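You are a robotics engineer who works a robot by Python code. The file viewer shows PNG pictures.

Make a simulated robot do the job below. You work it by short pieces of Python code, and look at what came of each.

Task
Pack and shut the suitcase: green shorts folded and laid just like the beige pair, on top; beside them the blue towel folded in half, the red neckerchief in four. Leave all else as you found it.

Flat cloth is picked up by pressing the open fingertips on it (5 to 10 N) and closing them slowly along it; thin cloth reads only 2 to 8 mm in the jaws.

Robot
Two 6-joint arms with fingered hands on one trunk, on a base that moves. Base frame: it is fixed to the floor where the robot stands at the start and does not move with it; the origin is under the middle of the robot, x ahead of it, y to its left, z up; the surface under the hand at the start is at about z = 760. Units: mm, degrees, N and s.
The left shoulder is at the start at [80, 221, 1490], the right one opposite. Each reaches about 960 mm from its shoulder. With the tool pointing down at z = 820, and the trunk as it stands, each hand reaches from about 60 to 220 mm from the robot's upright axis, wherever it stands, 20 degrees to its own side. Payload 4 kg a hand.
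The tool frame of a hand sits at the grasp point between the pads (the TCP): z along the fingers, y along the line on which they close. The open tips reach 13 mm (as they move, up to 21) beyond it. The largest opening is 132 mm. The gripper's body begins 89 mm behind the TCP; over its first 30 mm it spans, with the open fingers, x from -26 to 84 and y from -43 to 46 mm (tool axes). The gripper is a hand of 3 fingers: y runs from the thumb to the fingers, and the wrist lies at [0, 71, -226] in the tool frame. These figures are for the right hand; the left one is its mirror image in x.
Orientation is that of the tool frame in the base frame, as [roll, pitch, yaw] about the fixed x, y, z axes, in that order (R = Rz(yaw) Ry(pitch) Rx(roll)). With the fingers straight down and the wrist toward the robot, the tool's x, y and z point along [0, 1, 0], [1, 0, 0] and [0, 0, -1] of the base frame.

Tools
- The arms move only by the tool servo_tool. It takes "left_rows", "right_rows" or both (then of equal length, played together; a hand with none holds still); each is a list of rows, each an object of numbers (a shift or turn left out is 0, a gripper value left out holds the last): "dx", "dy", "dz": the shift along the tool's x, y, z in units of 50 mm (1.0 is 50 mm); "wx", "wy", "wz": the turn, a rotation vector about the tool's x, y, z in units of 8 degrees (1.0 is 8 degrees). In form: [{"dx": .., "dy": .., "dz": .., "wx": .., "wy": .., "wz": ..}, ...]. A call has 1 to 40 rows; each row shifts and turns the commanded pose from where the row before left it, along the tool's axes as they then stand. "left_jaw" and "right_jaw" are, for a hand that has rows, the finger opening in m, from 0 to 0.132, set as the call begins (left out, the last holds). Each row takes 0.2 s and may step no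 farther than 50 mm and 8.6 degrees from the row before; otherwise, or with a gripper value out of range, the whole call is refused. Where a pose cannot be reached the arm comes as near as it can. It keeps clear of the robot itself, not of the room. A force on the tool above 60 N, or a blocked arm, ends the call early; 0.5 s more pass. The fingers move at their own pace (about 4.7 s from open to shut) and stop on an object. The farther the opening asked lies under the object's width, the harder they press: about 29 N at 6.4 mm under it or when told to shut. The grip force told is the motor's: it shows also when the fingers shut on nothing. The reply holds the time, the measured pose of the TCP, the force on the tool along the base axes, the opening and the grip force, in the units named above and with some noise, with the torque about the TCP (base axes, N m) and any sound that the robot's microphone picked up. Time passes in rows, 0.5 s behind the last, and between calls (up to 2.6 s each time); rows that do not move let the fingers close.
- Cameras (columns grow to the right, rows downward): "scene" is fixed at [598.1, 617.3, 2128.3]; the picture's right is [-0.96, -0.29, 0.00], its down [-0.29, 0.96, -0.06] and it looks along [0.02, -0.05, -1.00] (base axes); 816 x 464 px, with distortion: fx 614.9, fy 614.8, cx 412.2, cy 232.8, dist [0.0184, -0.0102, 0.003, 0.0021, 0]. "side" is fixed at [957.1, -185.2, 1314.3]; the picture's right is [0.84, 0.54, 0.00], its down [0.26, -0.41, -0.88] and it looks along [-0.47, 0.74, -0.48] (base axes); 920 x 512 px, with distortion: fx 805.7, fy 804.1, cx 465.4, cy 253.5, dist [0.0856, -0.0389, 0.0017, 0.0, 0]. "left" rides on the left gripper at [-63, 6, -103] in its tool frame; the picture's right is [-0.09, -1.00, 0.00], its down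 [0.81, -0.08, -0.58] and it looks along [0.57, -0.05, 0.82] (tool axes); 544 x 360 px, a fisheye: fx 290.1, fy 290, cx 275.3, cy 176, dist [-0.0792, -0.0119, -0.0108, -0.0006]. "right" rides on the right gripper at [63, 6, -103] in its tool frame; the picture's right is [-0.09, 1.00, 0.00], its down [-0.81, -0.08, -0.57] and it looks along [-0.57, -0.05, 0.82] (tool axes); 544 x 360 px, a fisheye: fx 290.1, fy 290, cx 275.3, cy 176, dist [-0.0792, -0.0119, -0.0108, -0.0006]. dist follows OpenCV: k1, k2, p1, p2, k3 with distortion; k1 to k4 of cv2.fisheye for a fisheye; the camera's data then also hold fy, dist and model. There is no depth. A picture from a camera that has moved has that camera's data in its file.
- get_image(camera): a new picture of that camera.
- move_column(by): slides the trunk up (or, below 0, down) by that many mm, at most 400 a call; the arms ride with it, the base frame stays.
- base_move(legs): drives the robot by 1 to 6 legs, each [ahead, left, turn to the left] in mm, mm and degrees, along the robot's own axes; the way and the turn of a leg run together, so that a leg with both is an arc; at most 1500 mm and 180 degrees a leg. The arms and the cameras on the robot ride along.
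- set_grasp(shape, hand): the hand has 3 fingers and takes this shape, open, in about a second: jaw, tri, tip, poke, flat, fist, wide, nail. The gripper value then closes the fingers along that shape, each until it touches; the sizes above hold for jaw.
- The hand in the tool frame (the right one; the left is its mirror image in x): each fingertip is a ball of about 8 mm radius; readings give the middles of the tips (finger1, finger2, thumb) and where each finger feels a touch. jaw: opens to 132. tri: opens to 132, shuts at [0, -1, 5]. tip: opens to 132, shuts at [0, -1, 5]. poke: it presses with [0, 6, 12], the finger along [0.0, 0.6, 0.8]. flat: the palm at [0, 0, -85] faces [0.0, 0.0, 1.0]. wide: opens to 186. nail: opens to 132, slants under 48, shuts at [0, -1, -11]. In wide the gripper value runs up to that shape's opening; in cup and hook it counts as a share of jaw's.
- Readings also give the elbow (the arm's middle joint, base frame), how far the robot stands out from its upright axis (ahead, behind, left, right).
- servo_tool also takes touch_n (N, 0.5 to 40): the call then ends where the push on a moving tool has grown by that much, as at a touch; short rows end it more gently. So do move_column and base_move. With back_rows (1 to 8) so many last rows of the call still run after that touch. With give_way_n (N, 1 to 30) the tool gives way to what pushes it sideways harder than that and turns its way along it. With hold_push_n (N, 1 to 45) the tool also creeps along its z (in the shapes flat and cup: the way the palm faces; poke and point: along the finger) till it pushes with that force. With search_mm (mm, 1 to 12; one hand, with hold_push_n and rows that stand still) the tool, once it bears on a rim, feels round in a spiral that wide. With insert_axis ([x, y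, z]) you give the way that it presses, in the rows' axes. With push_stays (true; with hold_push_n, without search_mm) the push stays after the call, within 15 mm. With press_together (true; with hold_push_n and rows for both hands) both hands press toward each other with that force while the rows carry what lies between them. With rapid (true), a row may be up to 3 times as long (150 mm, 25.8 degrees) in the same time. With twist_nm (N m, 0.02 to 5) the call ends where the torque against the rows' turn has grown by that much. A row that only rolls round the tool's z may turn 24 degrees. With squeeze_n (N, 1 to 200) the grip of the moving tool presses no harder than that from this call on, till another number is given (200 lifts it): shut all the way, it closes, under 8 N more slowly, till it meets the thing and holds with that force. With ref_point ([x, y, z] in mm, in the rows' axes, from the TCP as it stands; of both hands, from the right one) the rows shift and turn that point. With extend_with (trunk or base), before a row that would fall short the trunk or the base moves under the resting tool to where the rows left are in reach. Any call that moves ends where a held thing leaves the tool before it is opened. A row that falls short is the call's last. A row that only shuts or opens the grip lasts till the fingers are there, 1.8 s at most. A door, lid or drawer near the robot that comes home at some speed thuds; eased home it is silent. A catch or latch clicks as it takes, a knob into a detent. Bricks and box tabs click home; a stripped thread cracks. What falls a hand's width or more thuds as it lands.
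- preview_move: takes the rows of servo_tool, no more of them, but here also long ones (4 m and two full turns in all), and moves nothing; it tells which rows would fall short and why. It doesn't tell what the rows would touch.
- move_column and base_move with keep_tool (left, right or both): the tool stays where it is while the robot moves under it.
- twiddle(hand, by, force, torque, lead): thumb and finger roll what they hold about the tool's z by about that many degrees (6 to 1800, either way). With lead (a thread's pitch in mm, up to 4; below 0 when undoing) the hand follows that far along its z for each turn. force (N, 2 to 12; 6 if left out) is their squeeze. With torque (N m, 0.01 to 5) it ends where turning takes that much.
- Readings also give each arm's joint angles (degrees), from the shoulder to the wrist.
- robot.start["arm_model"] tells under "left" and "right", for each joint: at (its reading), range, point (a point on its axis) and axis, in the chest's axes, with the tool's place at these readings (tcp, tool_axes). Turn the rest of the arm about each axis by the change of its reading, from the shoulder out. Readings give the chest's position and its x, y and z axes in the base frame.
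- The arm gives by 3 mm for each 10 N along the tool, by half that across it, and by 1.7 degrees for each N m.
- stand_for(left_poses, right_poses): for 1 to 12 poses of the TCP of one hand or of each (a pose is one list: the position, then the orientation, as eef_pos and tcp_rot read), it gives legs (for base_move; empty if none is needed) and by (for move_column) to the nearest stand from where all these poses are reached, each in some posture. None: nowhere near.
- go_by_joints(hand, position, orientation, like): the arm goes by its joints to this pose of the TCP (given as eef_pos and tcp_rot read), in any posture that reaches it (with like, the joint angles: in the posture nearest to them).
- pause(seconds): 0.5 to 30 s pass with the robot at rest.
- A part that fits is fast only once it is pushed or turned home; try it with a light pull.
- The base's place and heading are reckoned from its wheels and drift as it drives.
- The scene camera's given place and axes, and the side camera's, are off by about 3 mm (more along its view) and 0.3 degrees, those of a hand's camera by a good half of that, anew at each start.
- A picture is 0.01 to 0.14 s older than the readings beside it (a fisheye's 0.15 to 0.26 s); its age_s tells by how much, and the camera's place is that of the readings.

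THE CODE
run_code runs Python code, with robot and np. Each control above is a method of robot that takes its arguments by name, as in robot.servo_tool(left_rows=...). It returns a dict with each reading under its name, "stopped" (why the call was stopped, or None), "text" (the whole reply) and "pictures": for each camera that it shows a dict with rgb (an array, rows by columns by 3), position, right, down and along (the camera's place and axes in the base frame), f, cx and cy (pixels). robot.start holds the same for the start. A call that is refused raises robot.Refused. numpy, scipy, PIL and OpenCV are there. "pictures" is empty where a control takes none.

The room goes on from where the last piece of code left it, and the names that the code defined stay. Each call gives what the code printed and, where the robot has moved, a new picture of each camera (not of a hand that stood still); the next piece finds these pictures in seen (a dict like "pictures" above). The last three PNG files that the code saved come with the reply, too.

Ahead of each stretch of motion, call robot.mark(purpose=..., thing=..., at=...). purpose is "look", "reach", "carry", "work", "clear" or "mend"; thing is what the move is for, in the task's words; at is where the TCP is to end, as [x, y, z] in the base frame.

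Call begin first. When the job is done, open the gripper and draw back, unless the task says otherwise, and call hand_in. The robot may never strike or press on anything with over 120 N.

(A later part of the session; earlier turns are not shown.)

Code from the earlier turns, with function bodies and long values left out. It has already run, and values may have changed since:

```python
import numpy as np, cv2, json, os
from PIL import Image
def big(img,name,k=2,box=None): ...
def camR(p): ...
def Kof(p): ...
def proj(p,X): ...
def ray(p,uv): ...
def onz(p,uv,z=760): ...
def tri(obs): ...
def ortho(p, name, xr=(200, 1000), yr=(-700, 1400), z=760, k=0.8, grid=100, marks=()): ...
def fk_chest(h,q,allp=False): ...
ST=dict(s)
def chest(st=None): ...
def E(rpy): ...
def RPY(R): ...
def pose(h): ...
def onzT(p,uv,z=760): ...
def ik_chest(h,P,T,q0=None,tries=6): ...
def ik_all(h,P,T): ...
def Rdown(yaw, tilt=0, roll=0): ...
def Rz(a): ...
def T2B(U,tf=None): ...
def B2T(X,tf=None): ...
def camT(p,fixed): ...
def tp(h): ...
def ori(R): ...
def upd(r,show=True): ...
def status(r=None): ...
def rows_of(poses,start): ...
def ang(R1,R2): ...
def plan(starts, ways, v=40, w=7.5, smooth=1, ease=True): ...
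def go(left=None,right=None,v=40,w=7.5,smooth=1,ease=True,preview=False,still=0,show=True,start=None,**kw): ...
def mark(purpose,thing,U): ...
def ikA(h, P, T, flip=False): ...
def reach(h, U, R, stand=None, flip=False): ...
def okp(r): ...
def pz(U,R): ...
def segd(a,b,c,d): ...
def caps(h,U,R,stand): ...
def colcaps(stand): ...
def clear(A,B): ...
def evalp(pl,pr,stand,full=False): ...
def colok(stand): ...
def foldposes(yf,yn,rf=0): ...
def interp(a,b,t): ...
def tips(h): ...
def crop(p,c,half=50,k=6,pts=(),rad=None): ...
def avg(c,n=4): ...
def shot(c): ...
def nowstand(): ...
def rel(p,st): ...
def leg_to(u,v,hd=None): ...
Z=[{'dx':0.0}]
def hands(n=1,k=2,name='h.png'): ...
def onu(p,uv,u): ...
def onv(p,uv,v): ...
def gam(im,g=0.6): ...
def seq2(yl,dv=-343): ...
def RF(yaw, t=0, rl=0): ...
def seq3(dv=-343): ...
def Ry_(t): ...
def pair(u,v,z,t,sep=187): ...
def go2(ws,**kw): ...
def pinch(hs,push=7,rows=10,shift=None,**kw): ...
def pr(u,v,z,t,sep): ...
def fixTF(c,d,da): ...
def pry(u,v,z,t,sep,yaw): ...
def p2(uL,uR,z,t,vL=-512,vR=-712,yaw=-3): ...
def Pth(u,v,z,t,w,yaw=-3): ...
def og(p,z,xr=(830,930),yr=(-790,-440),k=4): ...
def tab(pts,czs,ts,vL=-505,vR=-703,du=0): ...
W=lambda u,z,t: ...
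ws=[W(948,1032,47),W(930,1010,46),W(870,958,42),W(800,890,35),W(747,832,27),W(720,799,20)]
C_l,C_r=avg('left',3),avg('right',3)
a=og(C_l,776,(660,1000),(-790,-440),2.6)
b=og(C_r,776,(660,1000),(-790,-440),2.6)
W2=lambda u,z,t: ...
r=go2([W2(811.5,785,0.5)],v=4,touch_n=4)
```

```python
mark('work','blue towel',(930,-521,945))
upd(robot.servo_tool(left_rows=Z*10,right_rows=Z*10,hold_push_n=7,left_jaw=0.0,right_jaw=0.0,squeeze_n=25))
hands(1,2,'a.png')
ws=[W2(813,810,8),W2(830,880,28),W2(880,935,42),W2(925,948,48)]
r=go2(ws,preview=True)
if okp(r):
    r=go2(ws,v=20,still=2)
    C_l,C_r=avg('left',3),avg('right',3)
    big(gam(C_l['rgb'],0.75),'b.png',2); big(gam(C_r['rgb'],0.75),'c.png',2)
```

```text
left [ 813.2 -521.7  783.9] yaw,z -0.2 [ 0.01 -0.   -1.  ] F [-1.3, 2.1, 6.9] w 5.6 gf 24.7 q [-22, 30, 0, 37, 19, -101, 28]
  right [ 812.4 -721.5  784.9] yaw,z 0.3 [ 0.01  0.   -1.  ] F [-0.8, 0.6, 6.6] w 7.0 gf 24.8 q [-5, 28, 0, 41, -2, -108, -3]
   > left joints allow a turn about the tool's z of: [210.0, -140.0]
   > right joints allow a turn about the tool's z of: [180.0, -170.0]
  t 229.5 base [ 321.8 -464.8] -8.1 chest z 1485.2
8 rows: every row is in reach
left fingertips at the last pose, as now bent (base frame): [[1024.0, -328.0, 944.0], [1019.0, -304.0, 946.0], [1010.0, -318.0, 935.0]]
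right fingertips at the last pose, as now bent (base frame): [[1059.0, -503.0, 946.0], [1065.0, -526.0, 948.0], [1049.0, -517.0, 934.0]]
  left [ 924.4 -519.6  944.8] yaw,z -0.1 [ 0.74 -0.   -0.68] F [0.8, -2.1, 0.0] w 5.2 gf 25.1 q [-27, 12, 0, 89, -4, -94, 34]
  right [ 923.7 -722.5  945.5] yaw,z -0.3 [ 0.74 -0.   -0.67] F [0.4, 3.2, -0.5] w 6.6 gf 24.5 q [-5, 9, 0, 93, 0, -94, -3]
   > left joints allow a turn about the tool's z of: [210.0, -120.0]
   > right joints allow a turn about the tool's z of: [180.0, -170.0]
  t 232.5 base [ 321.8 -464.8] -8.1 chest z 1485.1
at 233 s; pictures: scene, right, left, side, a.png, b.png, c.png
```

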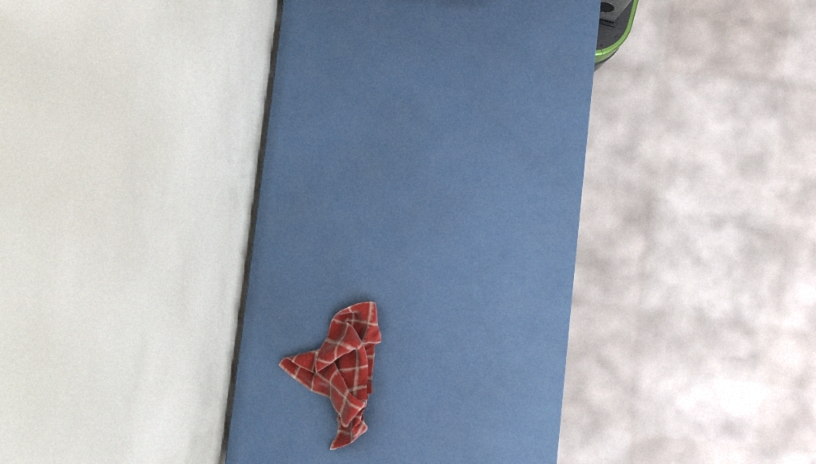

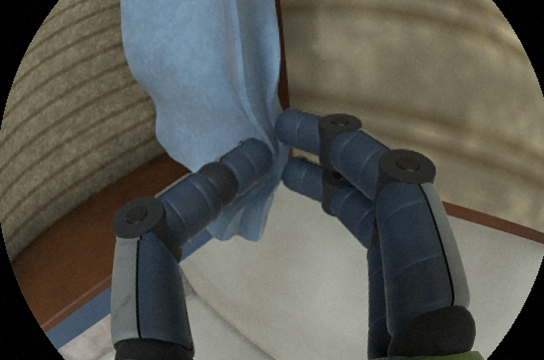

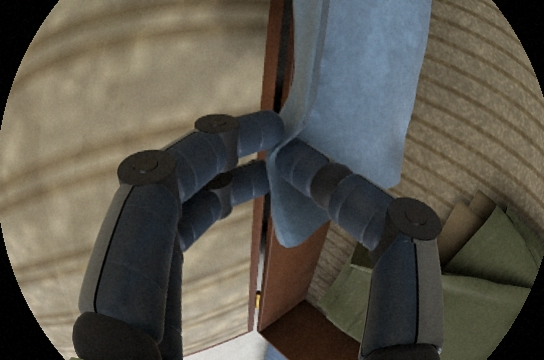

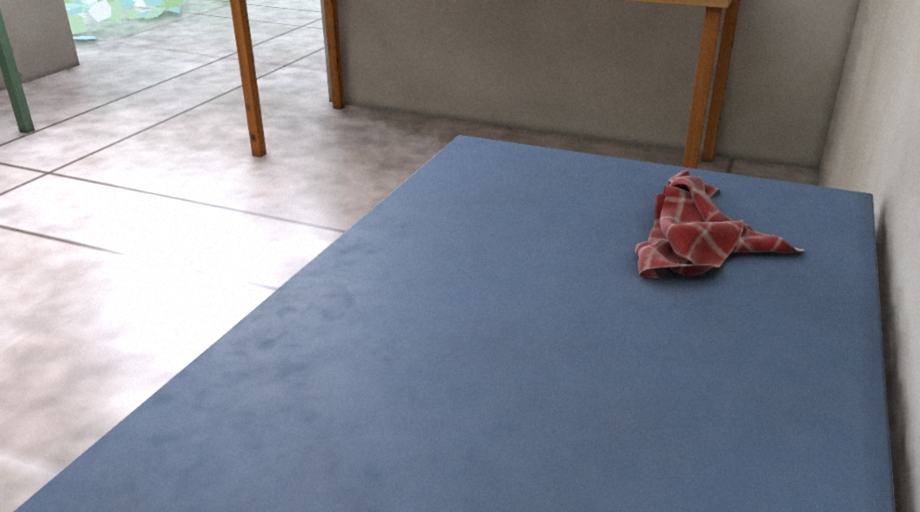

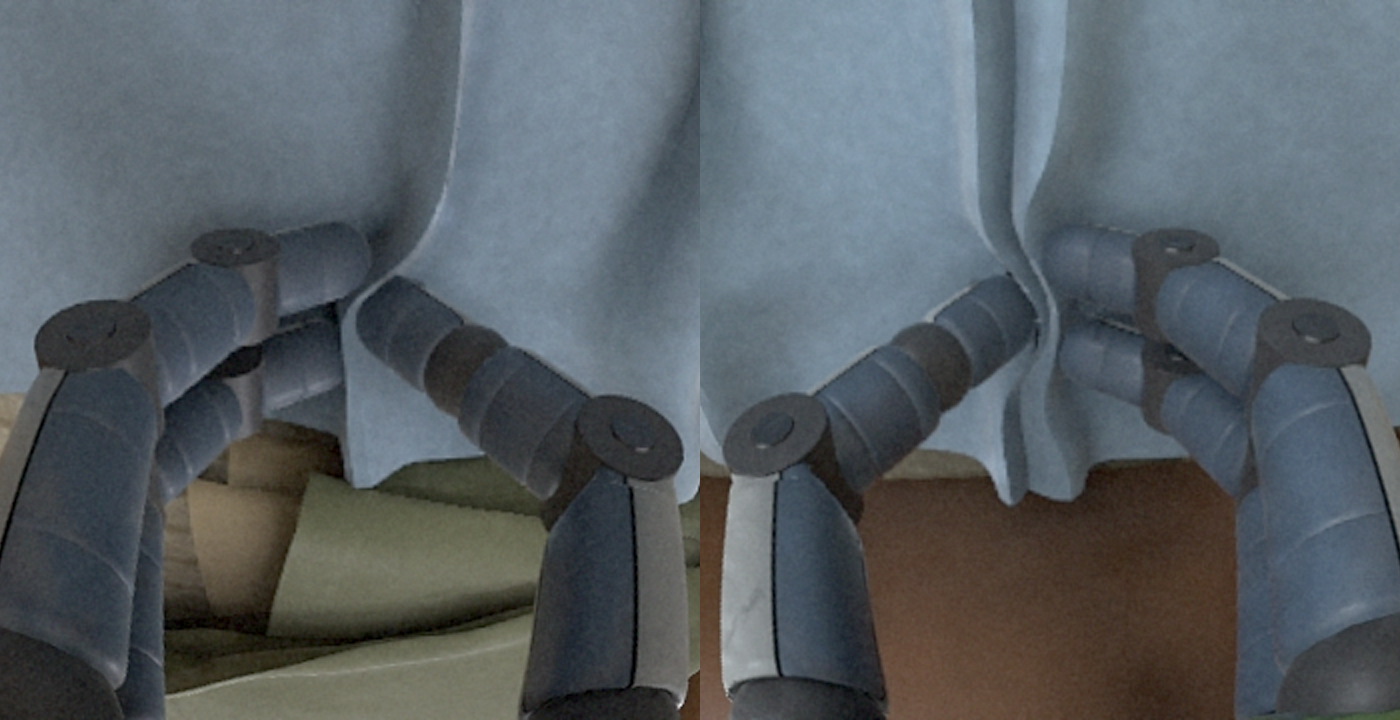

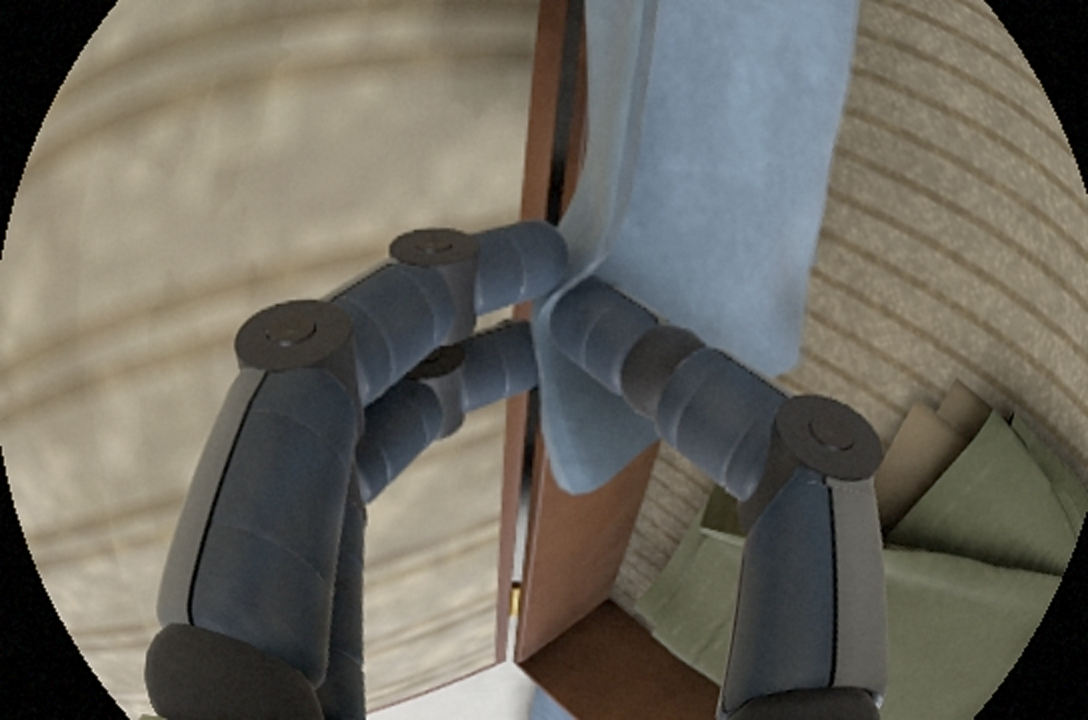

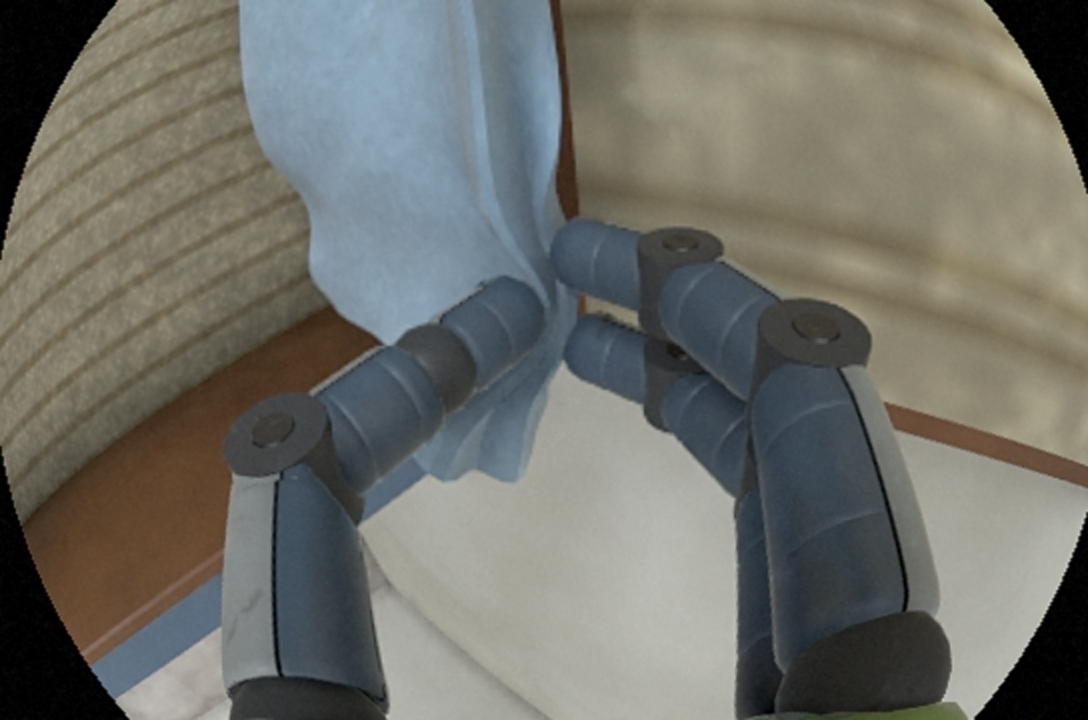

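```python
C_l,C_r=avg('left',4),avg('right',4)
for z in (795,810,825): print(z,onz(C_l,[(398,186),(428,10)],z),onz(C_r,[(155,135),(130,72),(120,10)],z))
big(gam(C_l['rgb'],0.9),'a.png',4,(260,0,460,260)); big(gam(C_r['rgb'],0.9),'b.png',4,(100,0,300,260))
```

```text
795 [[ 913.  -447.1  795. ]
 [ 926.  -608.1  795. ]] [[ 930.1 -750.9  795. ]
 [ 922.6 -689.4  795. ]
 [ 922.8 -633.   795. ]]
810 [[ 909.  -456.3  810. ]
 [ 921.1 -606.4  810. ]] [[ 924.8 -744.7  810. ]
 [ 917.9 -687.3  810. ]
 [ 918.1 -634.7  810. ]]
825 [[ 905.  -465.5  825. ]
 [ 916.3 -604.8  825. ]] [[ 919.6 -738.5  825. ]
 [ 913.2 -685.3  825. ]
 [ 913.3 -636.5  825. ]]
at 235 s; pictures: a.png, b.png
```

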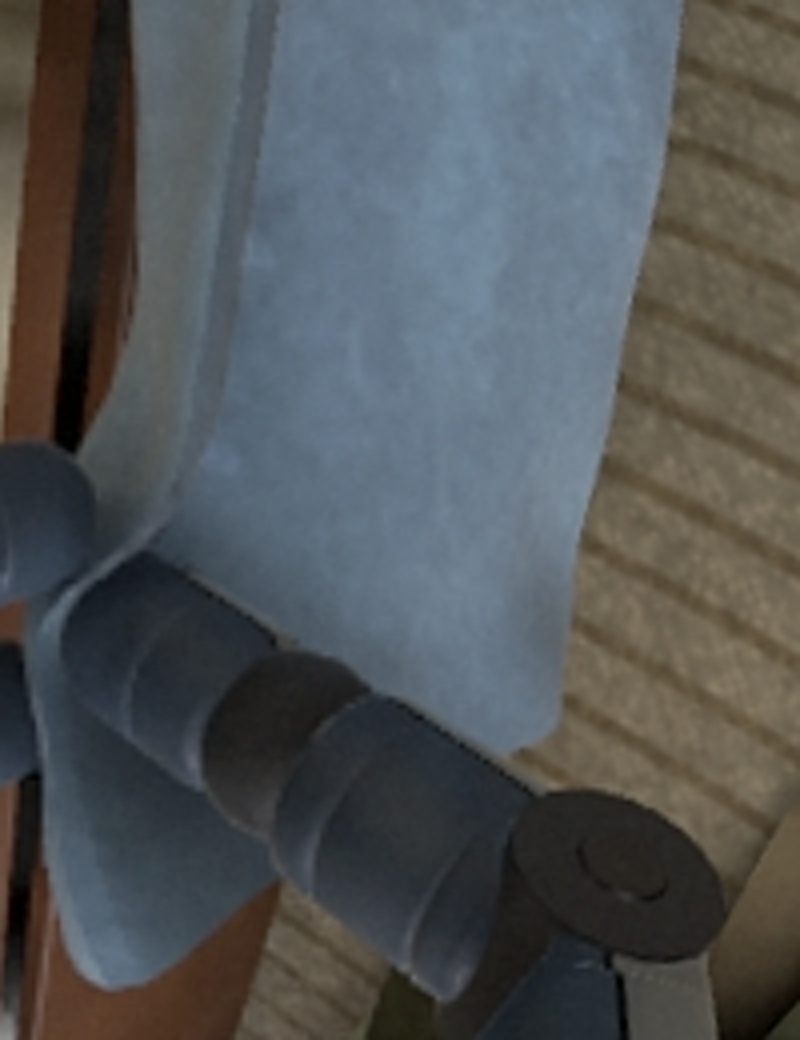

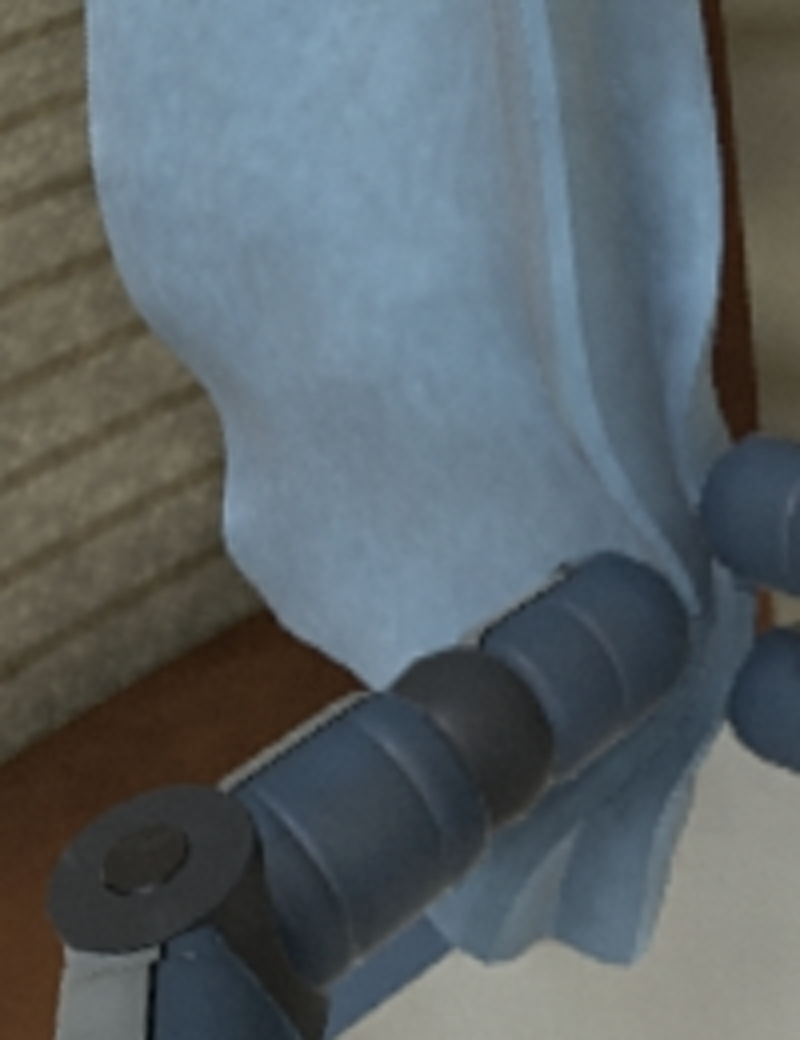

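```python
mark('carry','blue towel',(834,-522,798))
W3=lambda u,z,t:p2(u,u,z,t,-522,-722,0)
ws=[W3(958,935,49),W3(963,905,50),W3(948,882,51),W3(905,848,52),W3(862,815,53),W3(834,798,53)]
r=go2(ws,preview=True)
if okp(r):
    r=go2(ws,v=13,still=1)
    C_l,C_r=avg('left',3),avg('right',3)
    big(gam(C_l['rgb'],0.75),'b.png',2); big(gam(C_r['rgb'],0.75),'c.png',2)
```

```text
7 rows: every row is in reach
left fingertips at the last pose, as now bent (base frame): [[937.0, -348.0, 798.0], [931.0, -325.0, 800.0], [924.0, -338.0, 788.0]]
right fingertips at the last pose, as now bent (base frame): [[974.0, -520.0, 799.0], [979.0, -543.0, 801.0], [963.0, -534.0, 787.0]]
  left [ 834.8 -522.8  797.6] yaw,z 0.5 [ 0.8  0.  -0.6] F [0.7, -1.0, 0.5] w 5.2 gf 26.1 q [-37, 2, 0, 73, -10, -66, 48]
  right [ 835.3 -722.5  796.6] yaw,z 0.2 [ 0.8  0.  -0.6] F [0.7, 2.6, 0.1] w 6.3 gf 25.0 q [-3, -5, 0, 81, 1, -63, -5]
   > left joints allow a turn about the tool's z of: [250.0, -90.0]
   > right joints allow a turn about the tool's z of: [170.0, -160.0]
  t 239.2 base [ 321.8 -464.8] -8.1 chest z 1485.1
at 239 s; pictures: scene, right, left, side, b.png, c.png
```

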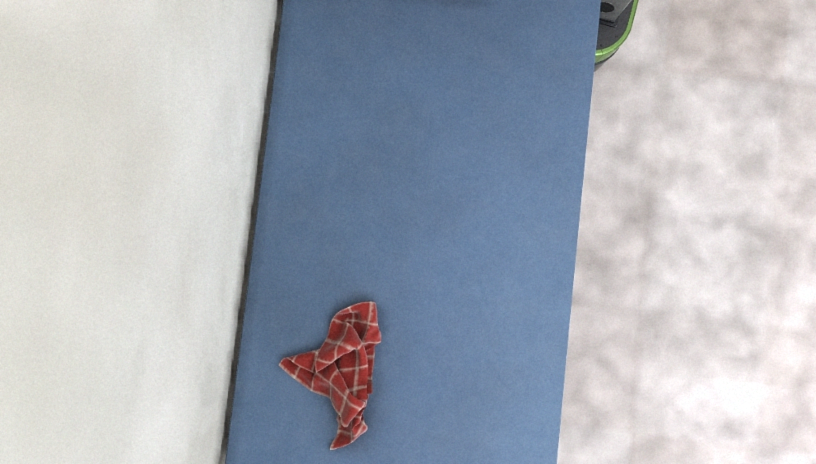

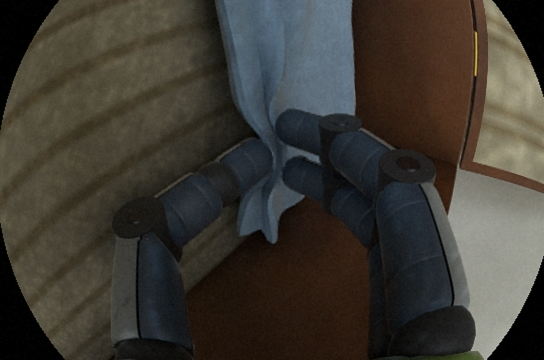

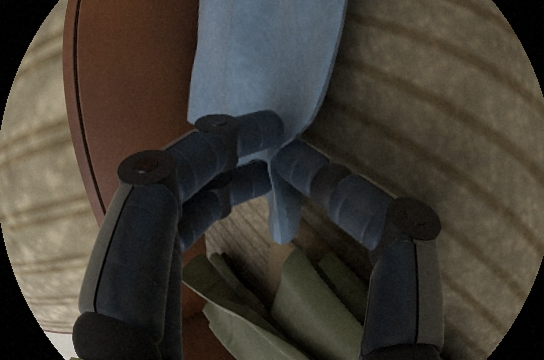

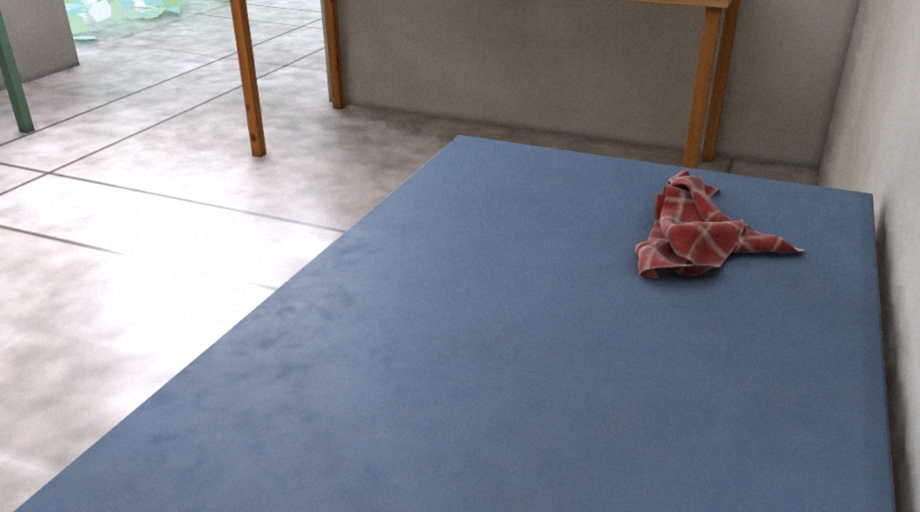

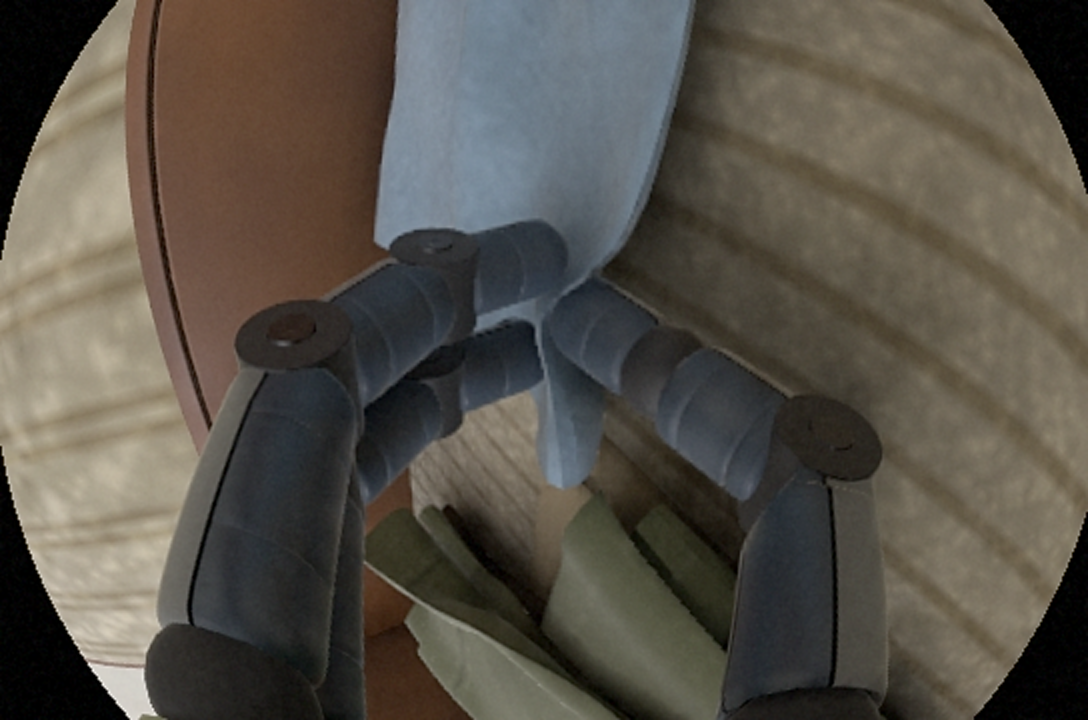

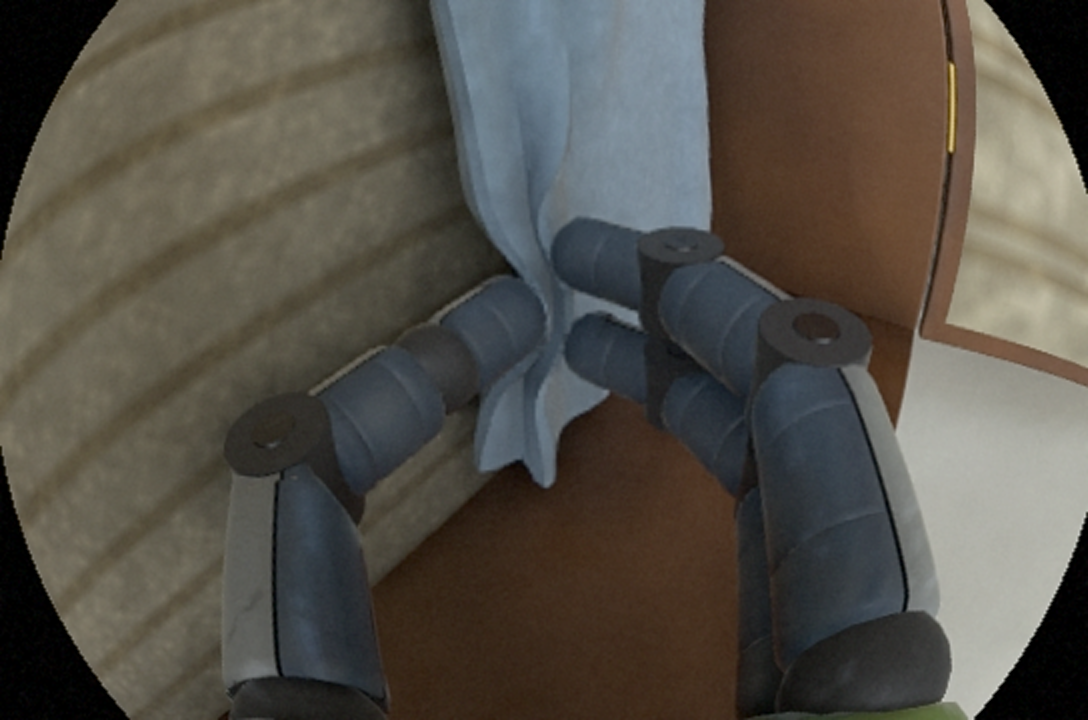

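```python
mark('clear','blue towel',(770,-522,930))
r=go2([W3(829,798,53)],v=10,show=False)
r=go2([W3(828,805,53)],v=2.5,ease=False,left_jaw=0.03,right_jaw=0.03,still=2,show=False)
r=go2([W3(795,828,52),W3(770,875,40),W3(775,930,30)],v=22,still=1)
C_l,C_r=avg('left',3),avg('right',3)
a=og(C_l,780,(660,1000),(-790,-440),2.6); b=og(C_r,780,(660,1000),(-790,-440),2.6)
a[:,int(2.6*180):]=b[:,int(2.6*180):]; Image.fromarray(a).save('a.png')
big(gam(C_l['rgb'],0.75),'b.png',2); big(gam(C_r['rgb'],0.75),'c.png',2)
```

```text
left [ 775.2 -521.9  931.2] yaw,z -0.1 [ 0.5  -0.   -0.87] F [-0.3, 0.2, 0.0] w 29.7 gf 0.1 q [-34, 2, 0, 102, 7, -112, 44]
  right [ 775.3 -721.4  930.5] yaw,z 0.3 [ 0.5  -0.   -0.87] F [0.2, 0.9, -0.2] w 31.1 gf 0.1 q [-4, -3, 0, 109, -1, -115, -4]
   > left joints allow a turn about the tool's z of: [0.0, -120.0]
   > right joints allow a turn about the tool's z of: [170.0, -160.0]
  t 243.1 base [ 321.8 -464.8] -8.1 chest z 1485.1
at 243 s; pictures: scene, right, left, side, a.png, b.png, c.png
```

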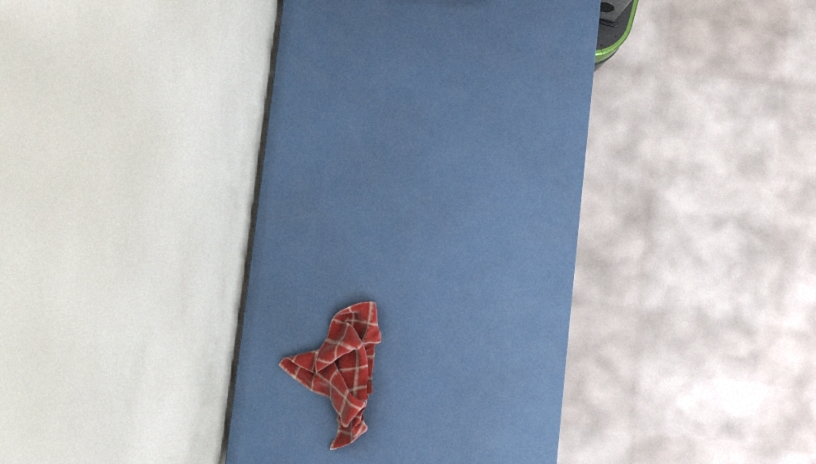

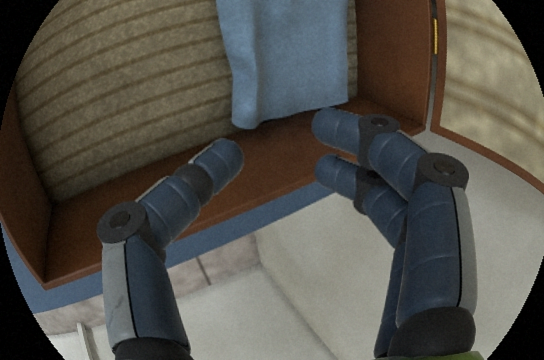

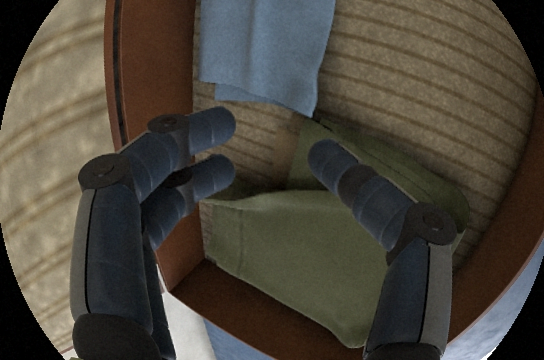

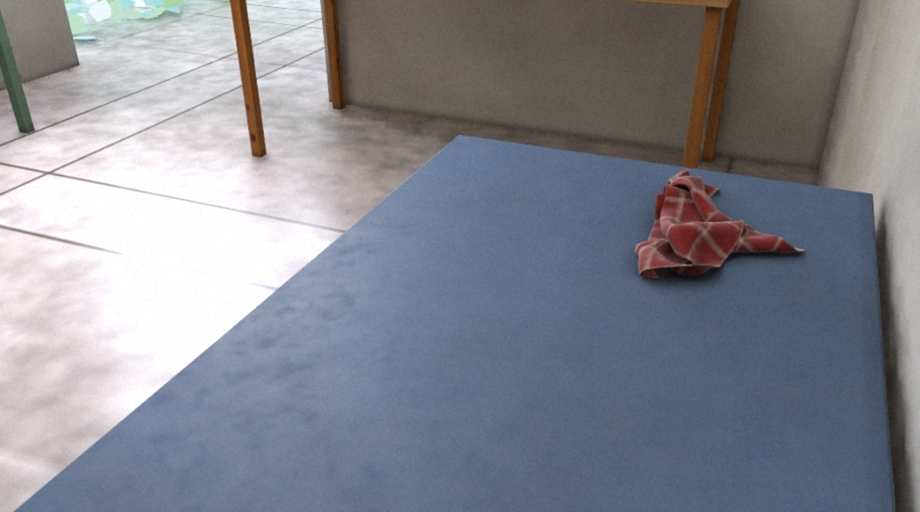

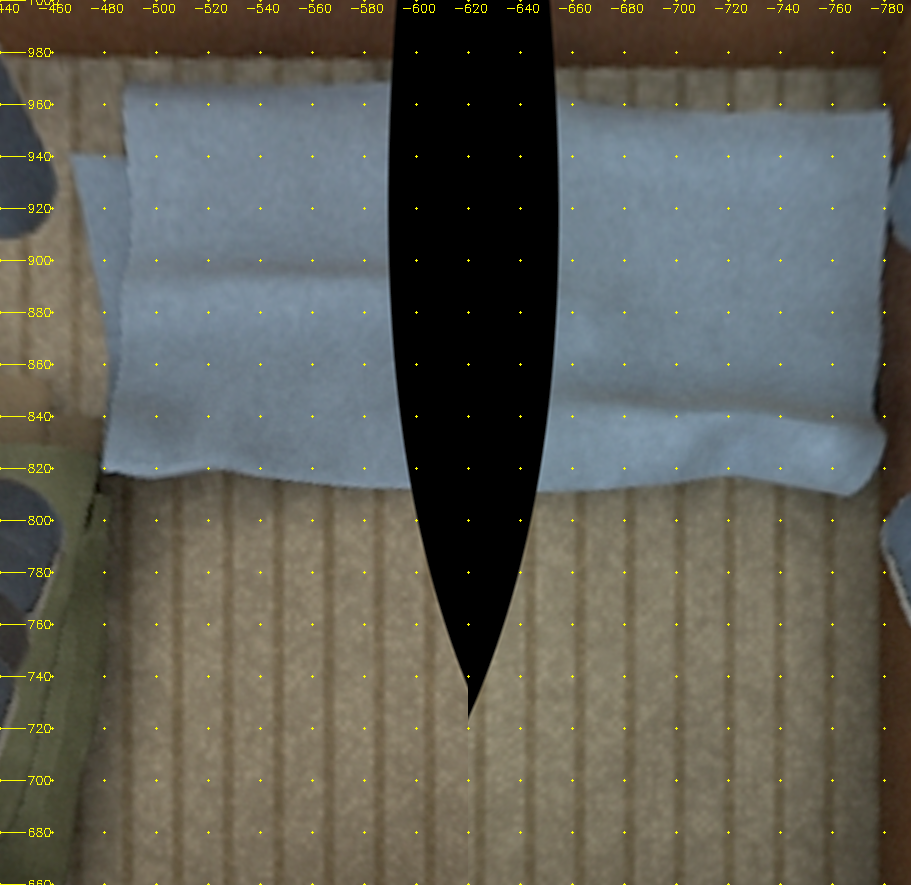

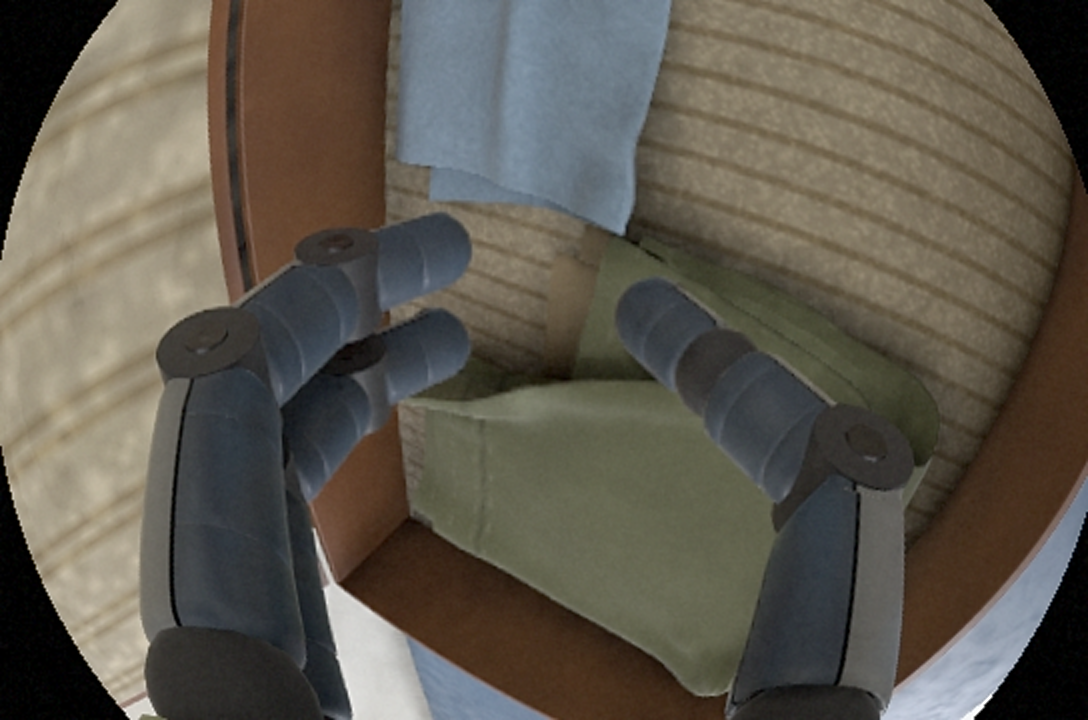

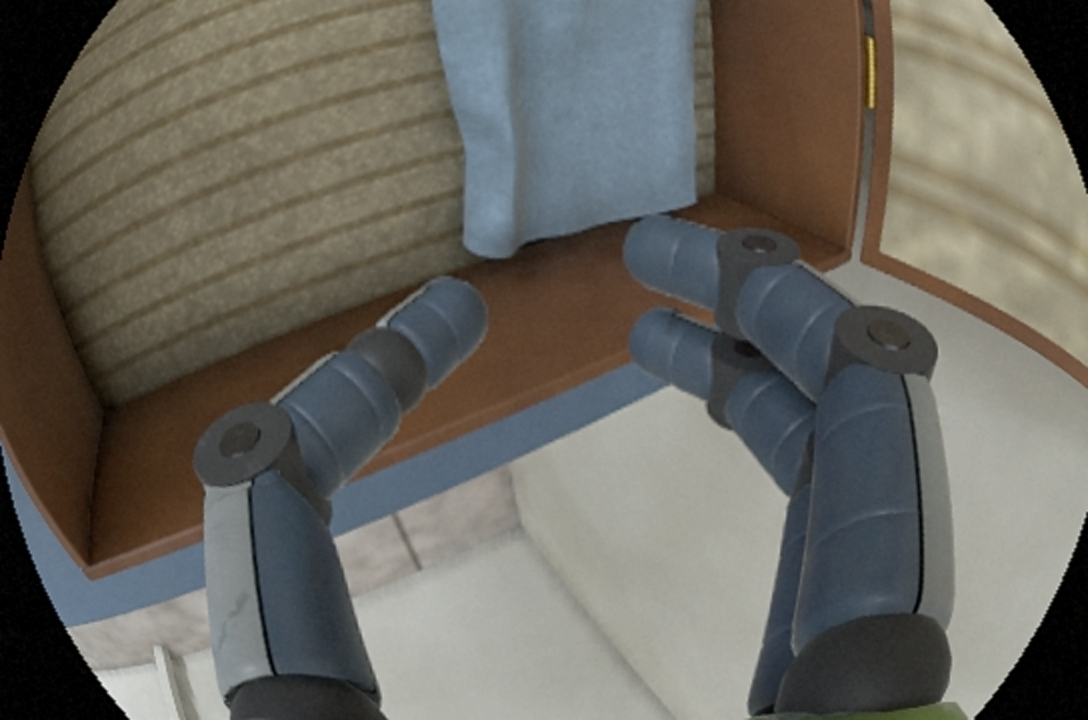

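```python
ps=avg('scene',12); pd=avg('side',12)
ortho(ps,'a.png',(720,1000),(550,950),775,3.5,50)
big(gam(pd['rgb'],0.8),'b.png',7,(620,160,820,290))
print(ps['position'],pd['position'])
```

```text
[ 701.34850752  496.76308336 2128.3       ] [ 906.69963254 -358.09946433 1314.3       ]
at 243 s; pictures: a.png, b.png
```

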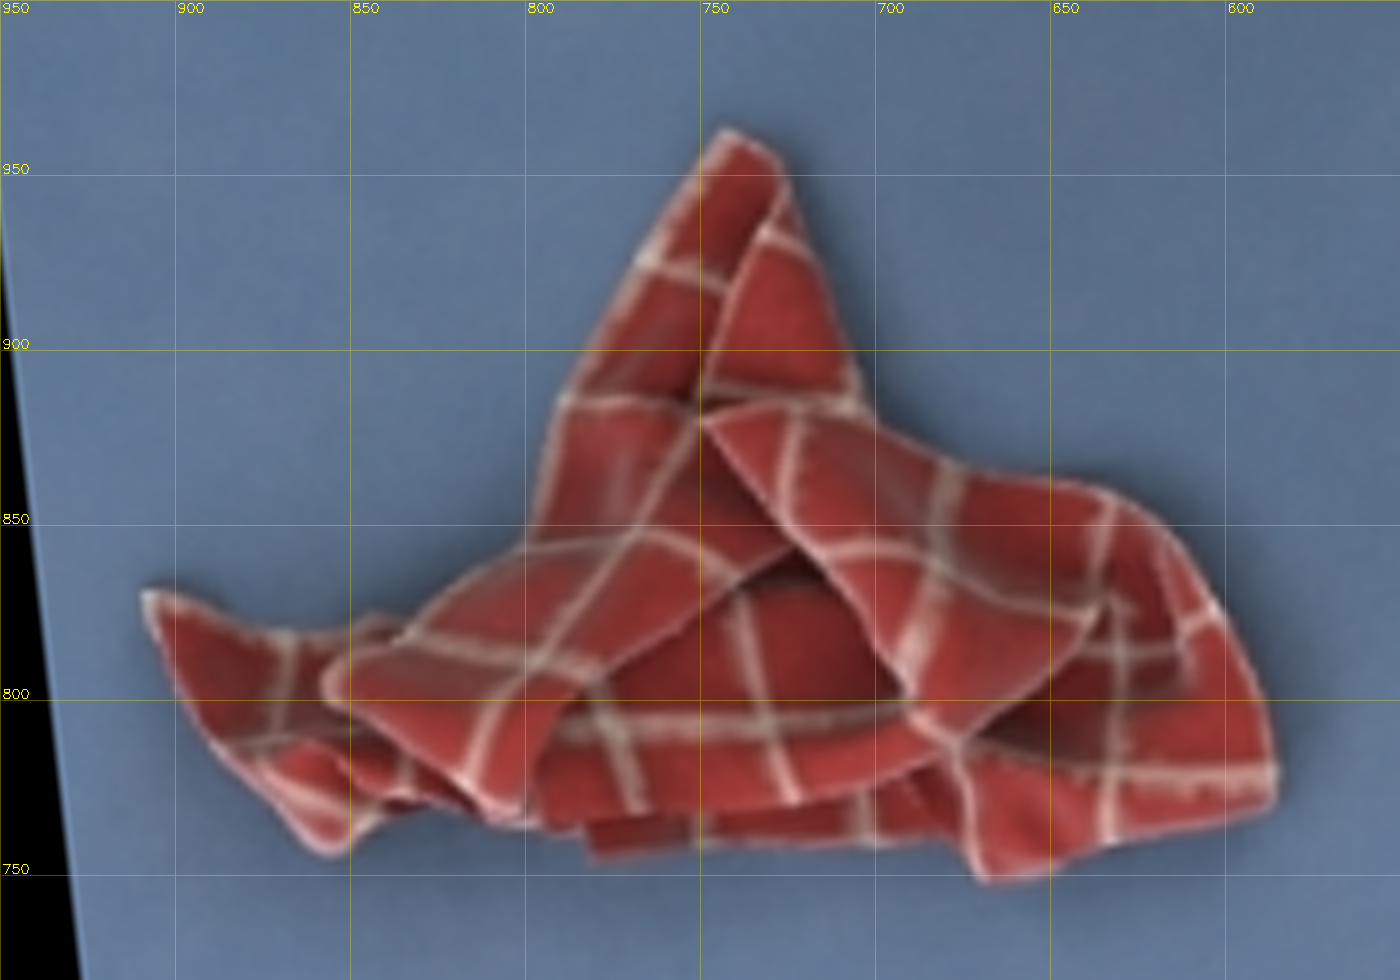

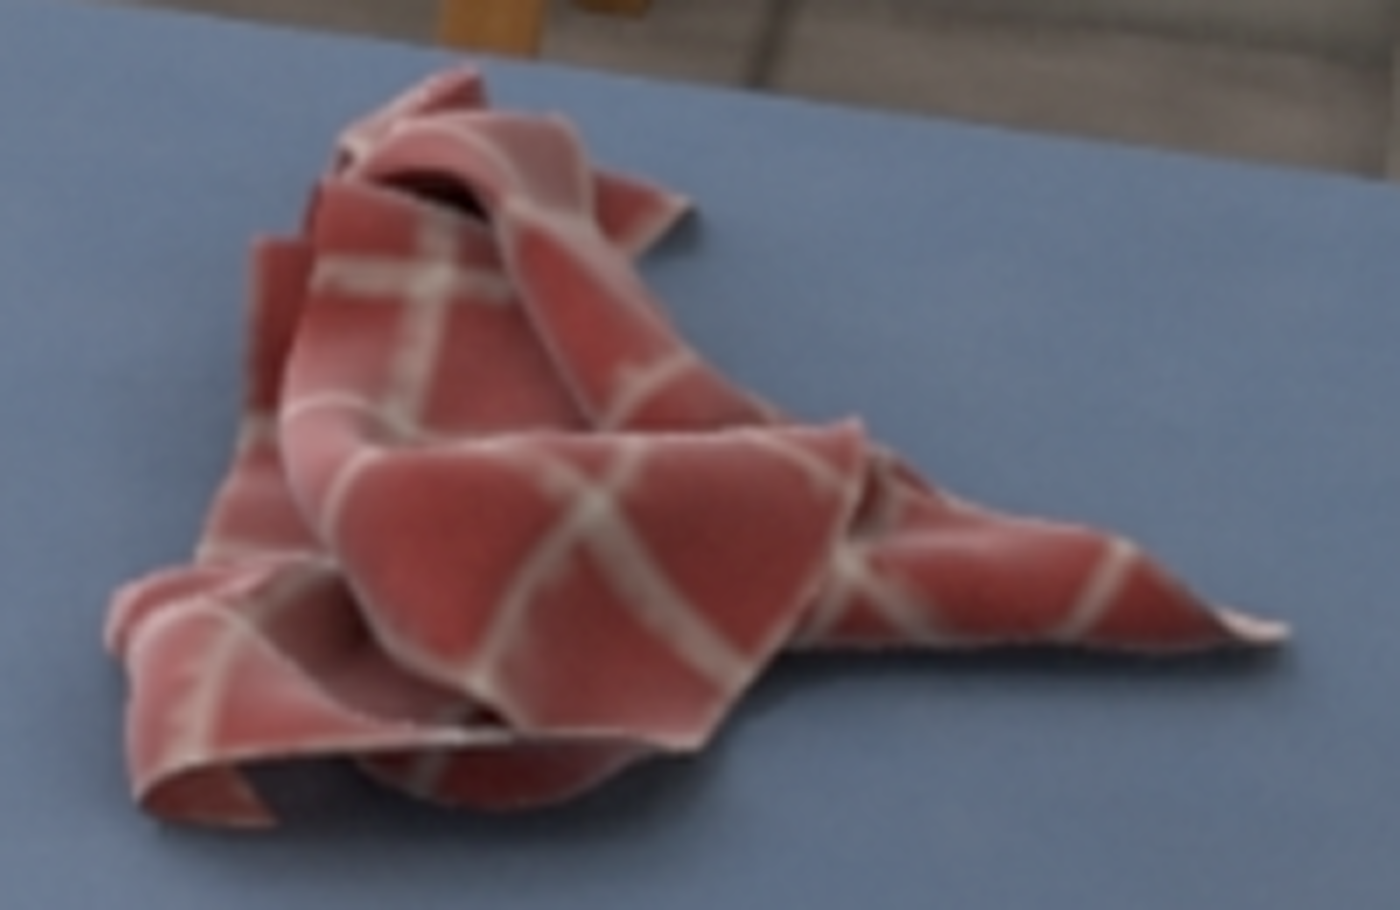

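```python
def T2(o,s): 
    return tri([(ps,[proj(ps,np.array([o[0],o[1],775.]))]),(pd,[(620+s[0]/7-0.43,160+s[1]/7-0.43)])])
for nm,o,s in (('A',(963,743),(1290,630)),('A2',(934,731),(1125,540)),('A3',(885,707),(920,640)),('B',(831,909),(692,205)),('B2',(757,856),(465,65)),('D',(880,750),(860,420)),('Dk',(858,633),(700,745)),('Cf',(778,585),(185,755)),('Dx',(841,683),(595,505)),('L',(805,857),(565,120))):
    print(nm,T2(o,s))
print(onz(pd,[(620+272/7,160+822/7)],762))
```

```text
A (array([964. , 744.6, 765.8]), [0.7, 0.7])
A2 (array([930.9, 728.8, 787.2]), [1.0, 1.0])
A3 (array([891.5, 708.9, 766.5]), [5.3, 5.3])
B (array([830.1, 911.6, 765.7]), [1.8, 1.8])
B2 (array([767.7, 846.9, 816.9]), [12.6, 12.6])
D (array([877.3, 746.2, 795.6]), [0.1, 0.1])
Dk (array([860.4, 633.3, 775.8]), [2.5, 2.5])
Cf (array([776.5, 584.5, 781. ]), [1.2, 1.2])
Dx (array([836.2, 679.3, 800.2]), [2.1, 2.1])
L (array([802.7, 848.2, 808.4]), [0.3, 0.3])
[[791.6 597.9 762. ]]
at 243 s; pictures: none, as the robot has not moved
```

```python
import itertools
res=[]
for yR,yL in ((-99,144),(81,-36),(-99,-36),(81,144)):
  best=[]
  for ub in (240,270,295):
    for hd in (0,10,20,30):
      for cz in (1380,1430,1480,1530):
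        s=(ub,615,hd,cz)
        if not colok(s): continue
        m=[evalp(((817,893,z),Rdown(yL)),((942,744,z),Rdown(yR)),s) for z in (775,850)]
        best.append((min(x[0] for x in m),min(x[1] for x in m),s))
  best.sort(key=lambda x:-min(x[0],x[1])); print(yR,yL,best[:6])
```

```text
-99 144 [(36.6, 78, (270, 615, 30, 1380)), (35.3, 78, (295, 615, 20, 1380)), (26.9, 78, (270, 615, 20, 1380)), (25.5, 78, (240, 615, 30, 1380)), (22.5, 78, (270, 615, 30, 1430)), (20.7, 78, (295, 615, 20, 1430))]
81 -36 [(-99, -99, (240, 615, 0, 1380)), (-99, -99, (240, 615, 0, 1430)), (-99, -99, (240, 615, 0, 1480)), (-99, -99, (240, 615, 0, 1530)), (-99, -99, (240, 615, 10, 1380)), (-99, -99, (240, 615, 10, 1430))]
-99 -36 [(-99, -99, (240, 615, 0, 1380)), (-99, -99, (240, 615, 0, 1430)), (-99, -99, (240, 615, 0, 1480)), (-99, -99, (240, 615, 0, 1530)), (-99, -99, (240, 615, 10, 1380)), (-99, -99, (240, 615, 10, 1430))]
81 144 [(-99, -99, (240, 615, 0, 1380)), (-99, -99, (240, 615, 0, 1430)), (-99, -99, (240, 615, 0, 1480)), (-99, -99, (240, 615, 0, 1530)), (-99, -99, (240, 615, 10, 1380)), (-99, -99, (240, 615, 10, 1430))]
at 243 s; pictures: none, as the robot has not moved
```

```python
def PQ(u,vc,z,sep,t=0,yw=135,out=0):
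    return ((u,vc+sep/2,z),RF(yw,t,-out)),((u,vc-sep/2,z),RF(-yw,t,out))
for cz in (1450,1520,1585):
    s=(280,400,0,cz); print(cz)
    for (u,z) in ((800,1150),(800,1080),(700,1000),(640,920),(720,850),(790,778)):
        print('  ',u,z,[(t,)+tuple(int(x) for x in evalp(*PQ(u,400,z,320,t),s)) for t in (-15,0,15,30,45)])
s=(280,615,22,1390)
for z in (775,850,950,1000):
    print(z,[evalp(((817,893,z),Rdown(144)),((942,744,z),Rdown(-99)),(280,615,22,cz)) for cz in (1350,1390,1420)])
print([ST[k] for k in ST if 'stands' in k])
```

```text
1450
   800 1150 [(-15, -5, -99), (0, 3, 204), (15, 13, 204), (30, 6, 156), (45, 5, 99)]
   800 1080 [(-15, 3, 204), (0, 13, 204), (15, 17, 169), (30, 13, 116), (45, 13, 74)]
   700 1000 [(-15, 10, 157), (0, 16, 110), (15, 11, 67), (30, 10, 44), (45, 14, 42)]
   640 920 [(-15, 22, 92), (0, 19, 57), (15, 16, 42), (30, 18, 45), (45, 21, 52)]
   720 850 [(-15, 31, 144), (0, 38, 100), (15, 36, 66), (30, 37, 49), (45, 36, 45)]
   790 778 [(-15, 39, 204), (0, 46, 158), (15, 59, 118), (30, 53, 92), (45, 51, 83)]
1520
   800 1150 [(-15, 3, 204), (0, 13, 204), (15, 17, 169), (30, 13, 116), (45, 13, 74)]
   800 1080 [(-15, 12, 204), (0, 23, 189), (15, 24, 139), (30, 21, 93), (45, 22, 64)]
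   700 1000 [(-15, 21, 137), (0, 25, 93), (15, 21, 58), (30, 21, 43), (45, 26, 42)]
   640 920 [(-15, 31, 87), (0, 30, 55), (15, 28, 42), (30, 28, 45), (45, 25, 51)]
   720 850 [(-15, 37, 149), (0, 45, 104), (15, 49, 73), (30, 43, 57), (45, 41, 54)]
   790 778 [(-15, 29, 204), (0, 43, 179), (15, 48, 139), (30, 46, 117), (45, 31, 117)]
1585
   800 1150 [(-15, 11, 204), (0, 23, 191), (15, 24, 140), (30, 20, 94), (45, 22, 64)]
   800 1080 [(-15, 21, 204), (0, 32, 170), (15, 32, 122), (30, 30, 84), (45, 33, 62)]
   700 1000 [(-15, 30, 129), (0, 35, 87), (15, 31, 57), (30, 33, 44), (45, 33, 43)]
   640 920 [(-15, 36, 90), (0, 42, 59), (15, 37, 45), (30, 32, 45), (45, 31, 51)]
   720 850 [(-15, 43, 165), (0, 53, 119), (15, 52, 87), (30, 48, 73), (45, 29, 73)]
   790 778 [(-15, -99, -99), (0, 19, 204), (15, 25, 180), (30, 20, 167), (45, -99, -99)]
775 [(40.1, 78), (30.9, 78), (21.8, 78)]
850 [(35.8, 78), (39.8, 78), (41.1, 78)]
950 [(23.2, 78), (28.2, 78), (31.9, 78)]
1000 [(17.0, 78), (22.0, 78), (25.8, 78)]
[[530.0, 290.0, 320.0, 300.0]]
at 243 s; pictures: none, as the robot has not moved
```

```python
n=nowstand(); C=Rz(n[2])
for z in (150,250,350):
    P=onz(ps,[(638,2),(633,25),(625,42),(612,55),(596,62)],z)
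    print(z,np.round((P-np.array([n[0],n[1],0]))@C)[:,:2].tolist())
for s in ((290,540,22),(285,540,26),(280,560,24),(290,520,24)):
    print(s,colok(s+(0,)),[[evalp(((817,893,z),Rdown(144)),((942,744,z),Rdown(-99)),s+(cz,)) for z in (775,900)] for cz in (1300,1340,1380)])
```

```text
150 [[-266.0, -16.0], [-268.0, 63.0], [-256.0, 125.0], [-225.0, 178.0], [-180.0, 213.0]]
250 [[-240.0, 36.0], [-243.0, 111.0], [-231.0, 170.0], [-202.0, 219.0], [-159.0, 253.0]]
350 [[-215.0, 88.0], [-217.0, 159.0], [-206.0, 214.0], [-178.0, 261.0], [-138.0, 293.0]]
(290, 540, 22) True [[(36.3, 78), (20.3, 78)], [(32.6, 78), (25.3, 78)], [(22.0, 78), (30.4, 78)]]
(285, 540, 26) False [[(38.1, 78), (22.2, 78)], [(36.9, 78), (27.1, 78)], [(27.4, 78), (32.1, 78)]]
(280, 560, 24) True [[(38.5, 78), (22.4, 78)], [(36.2, 78), (27.3, 78)], [(26.5, 78), (32.5, 78)]]
(290, 520, 24) False [[(36.3, 78), (20.6, 78)], [(31.5, 78), (25.4, 78)], [(20.6, 78), (30.4, 78)]]
at 243 s; pictures: none, as the robot has not moved
```

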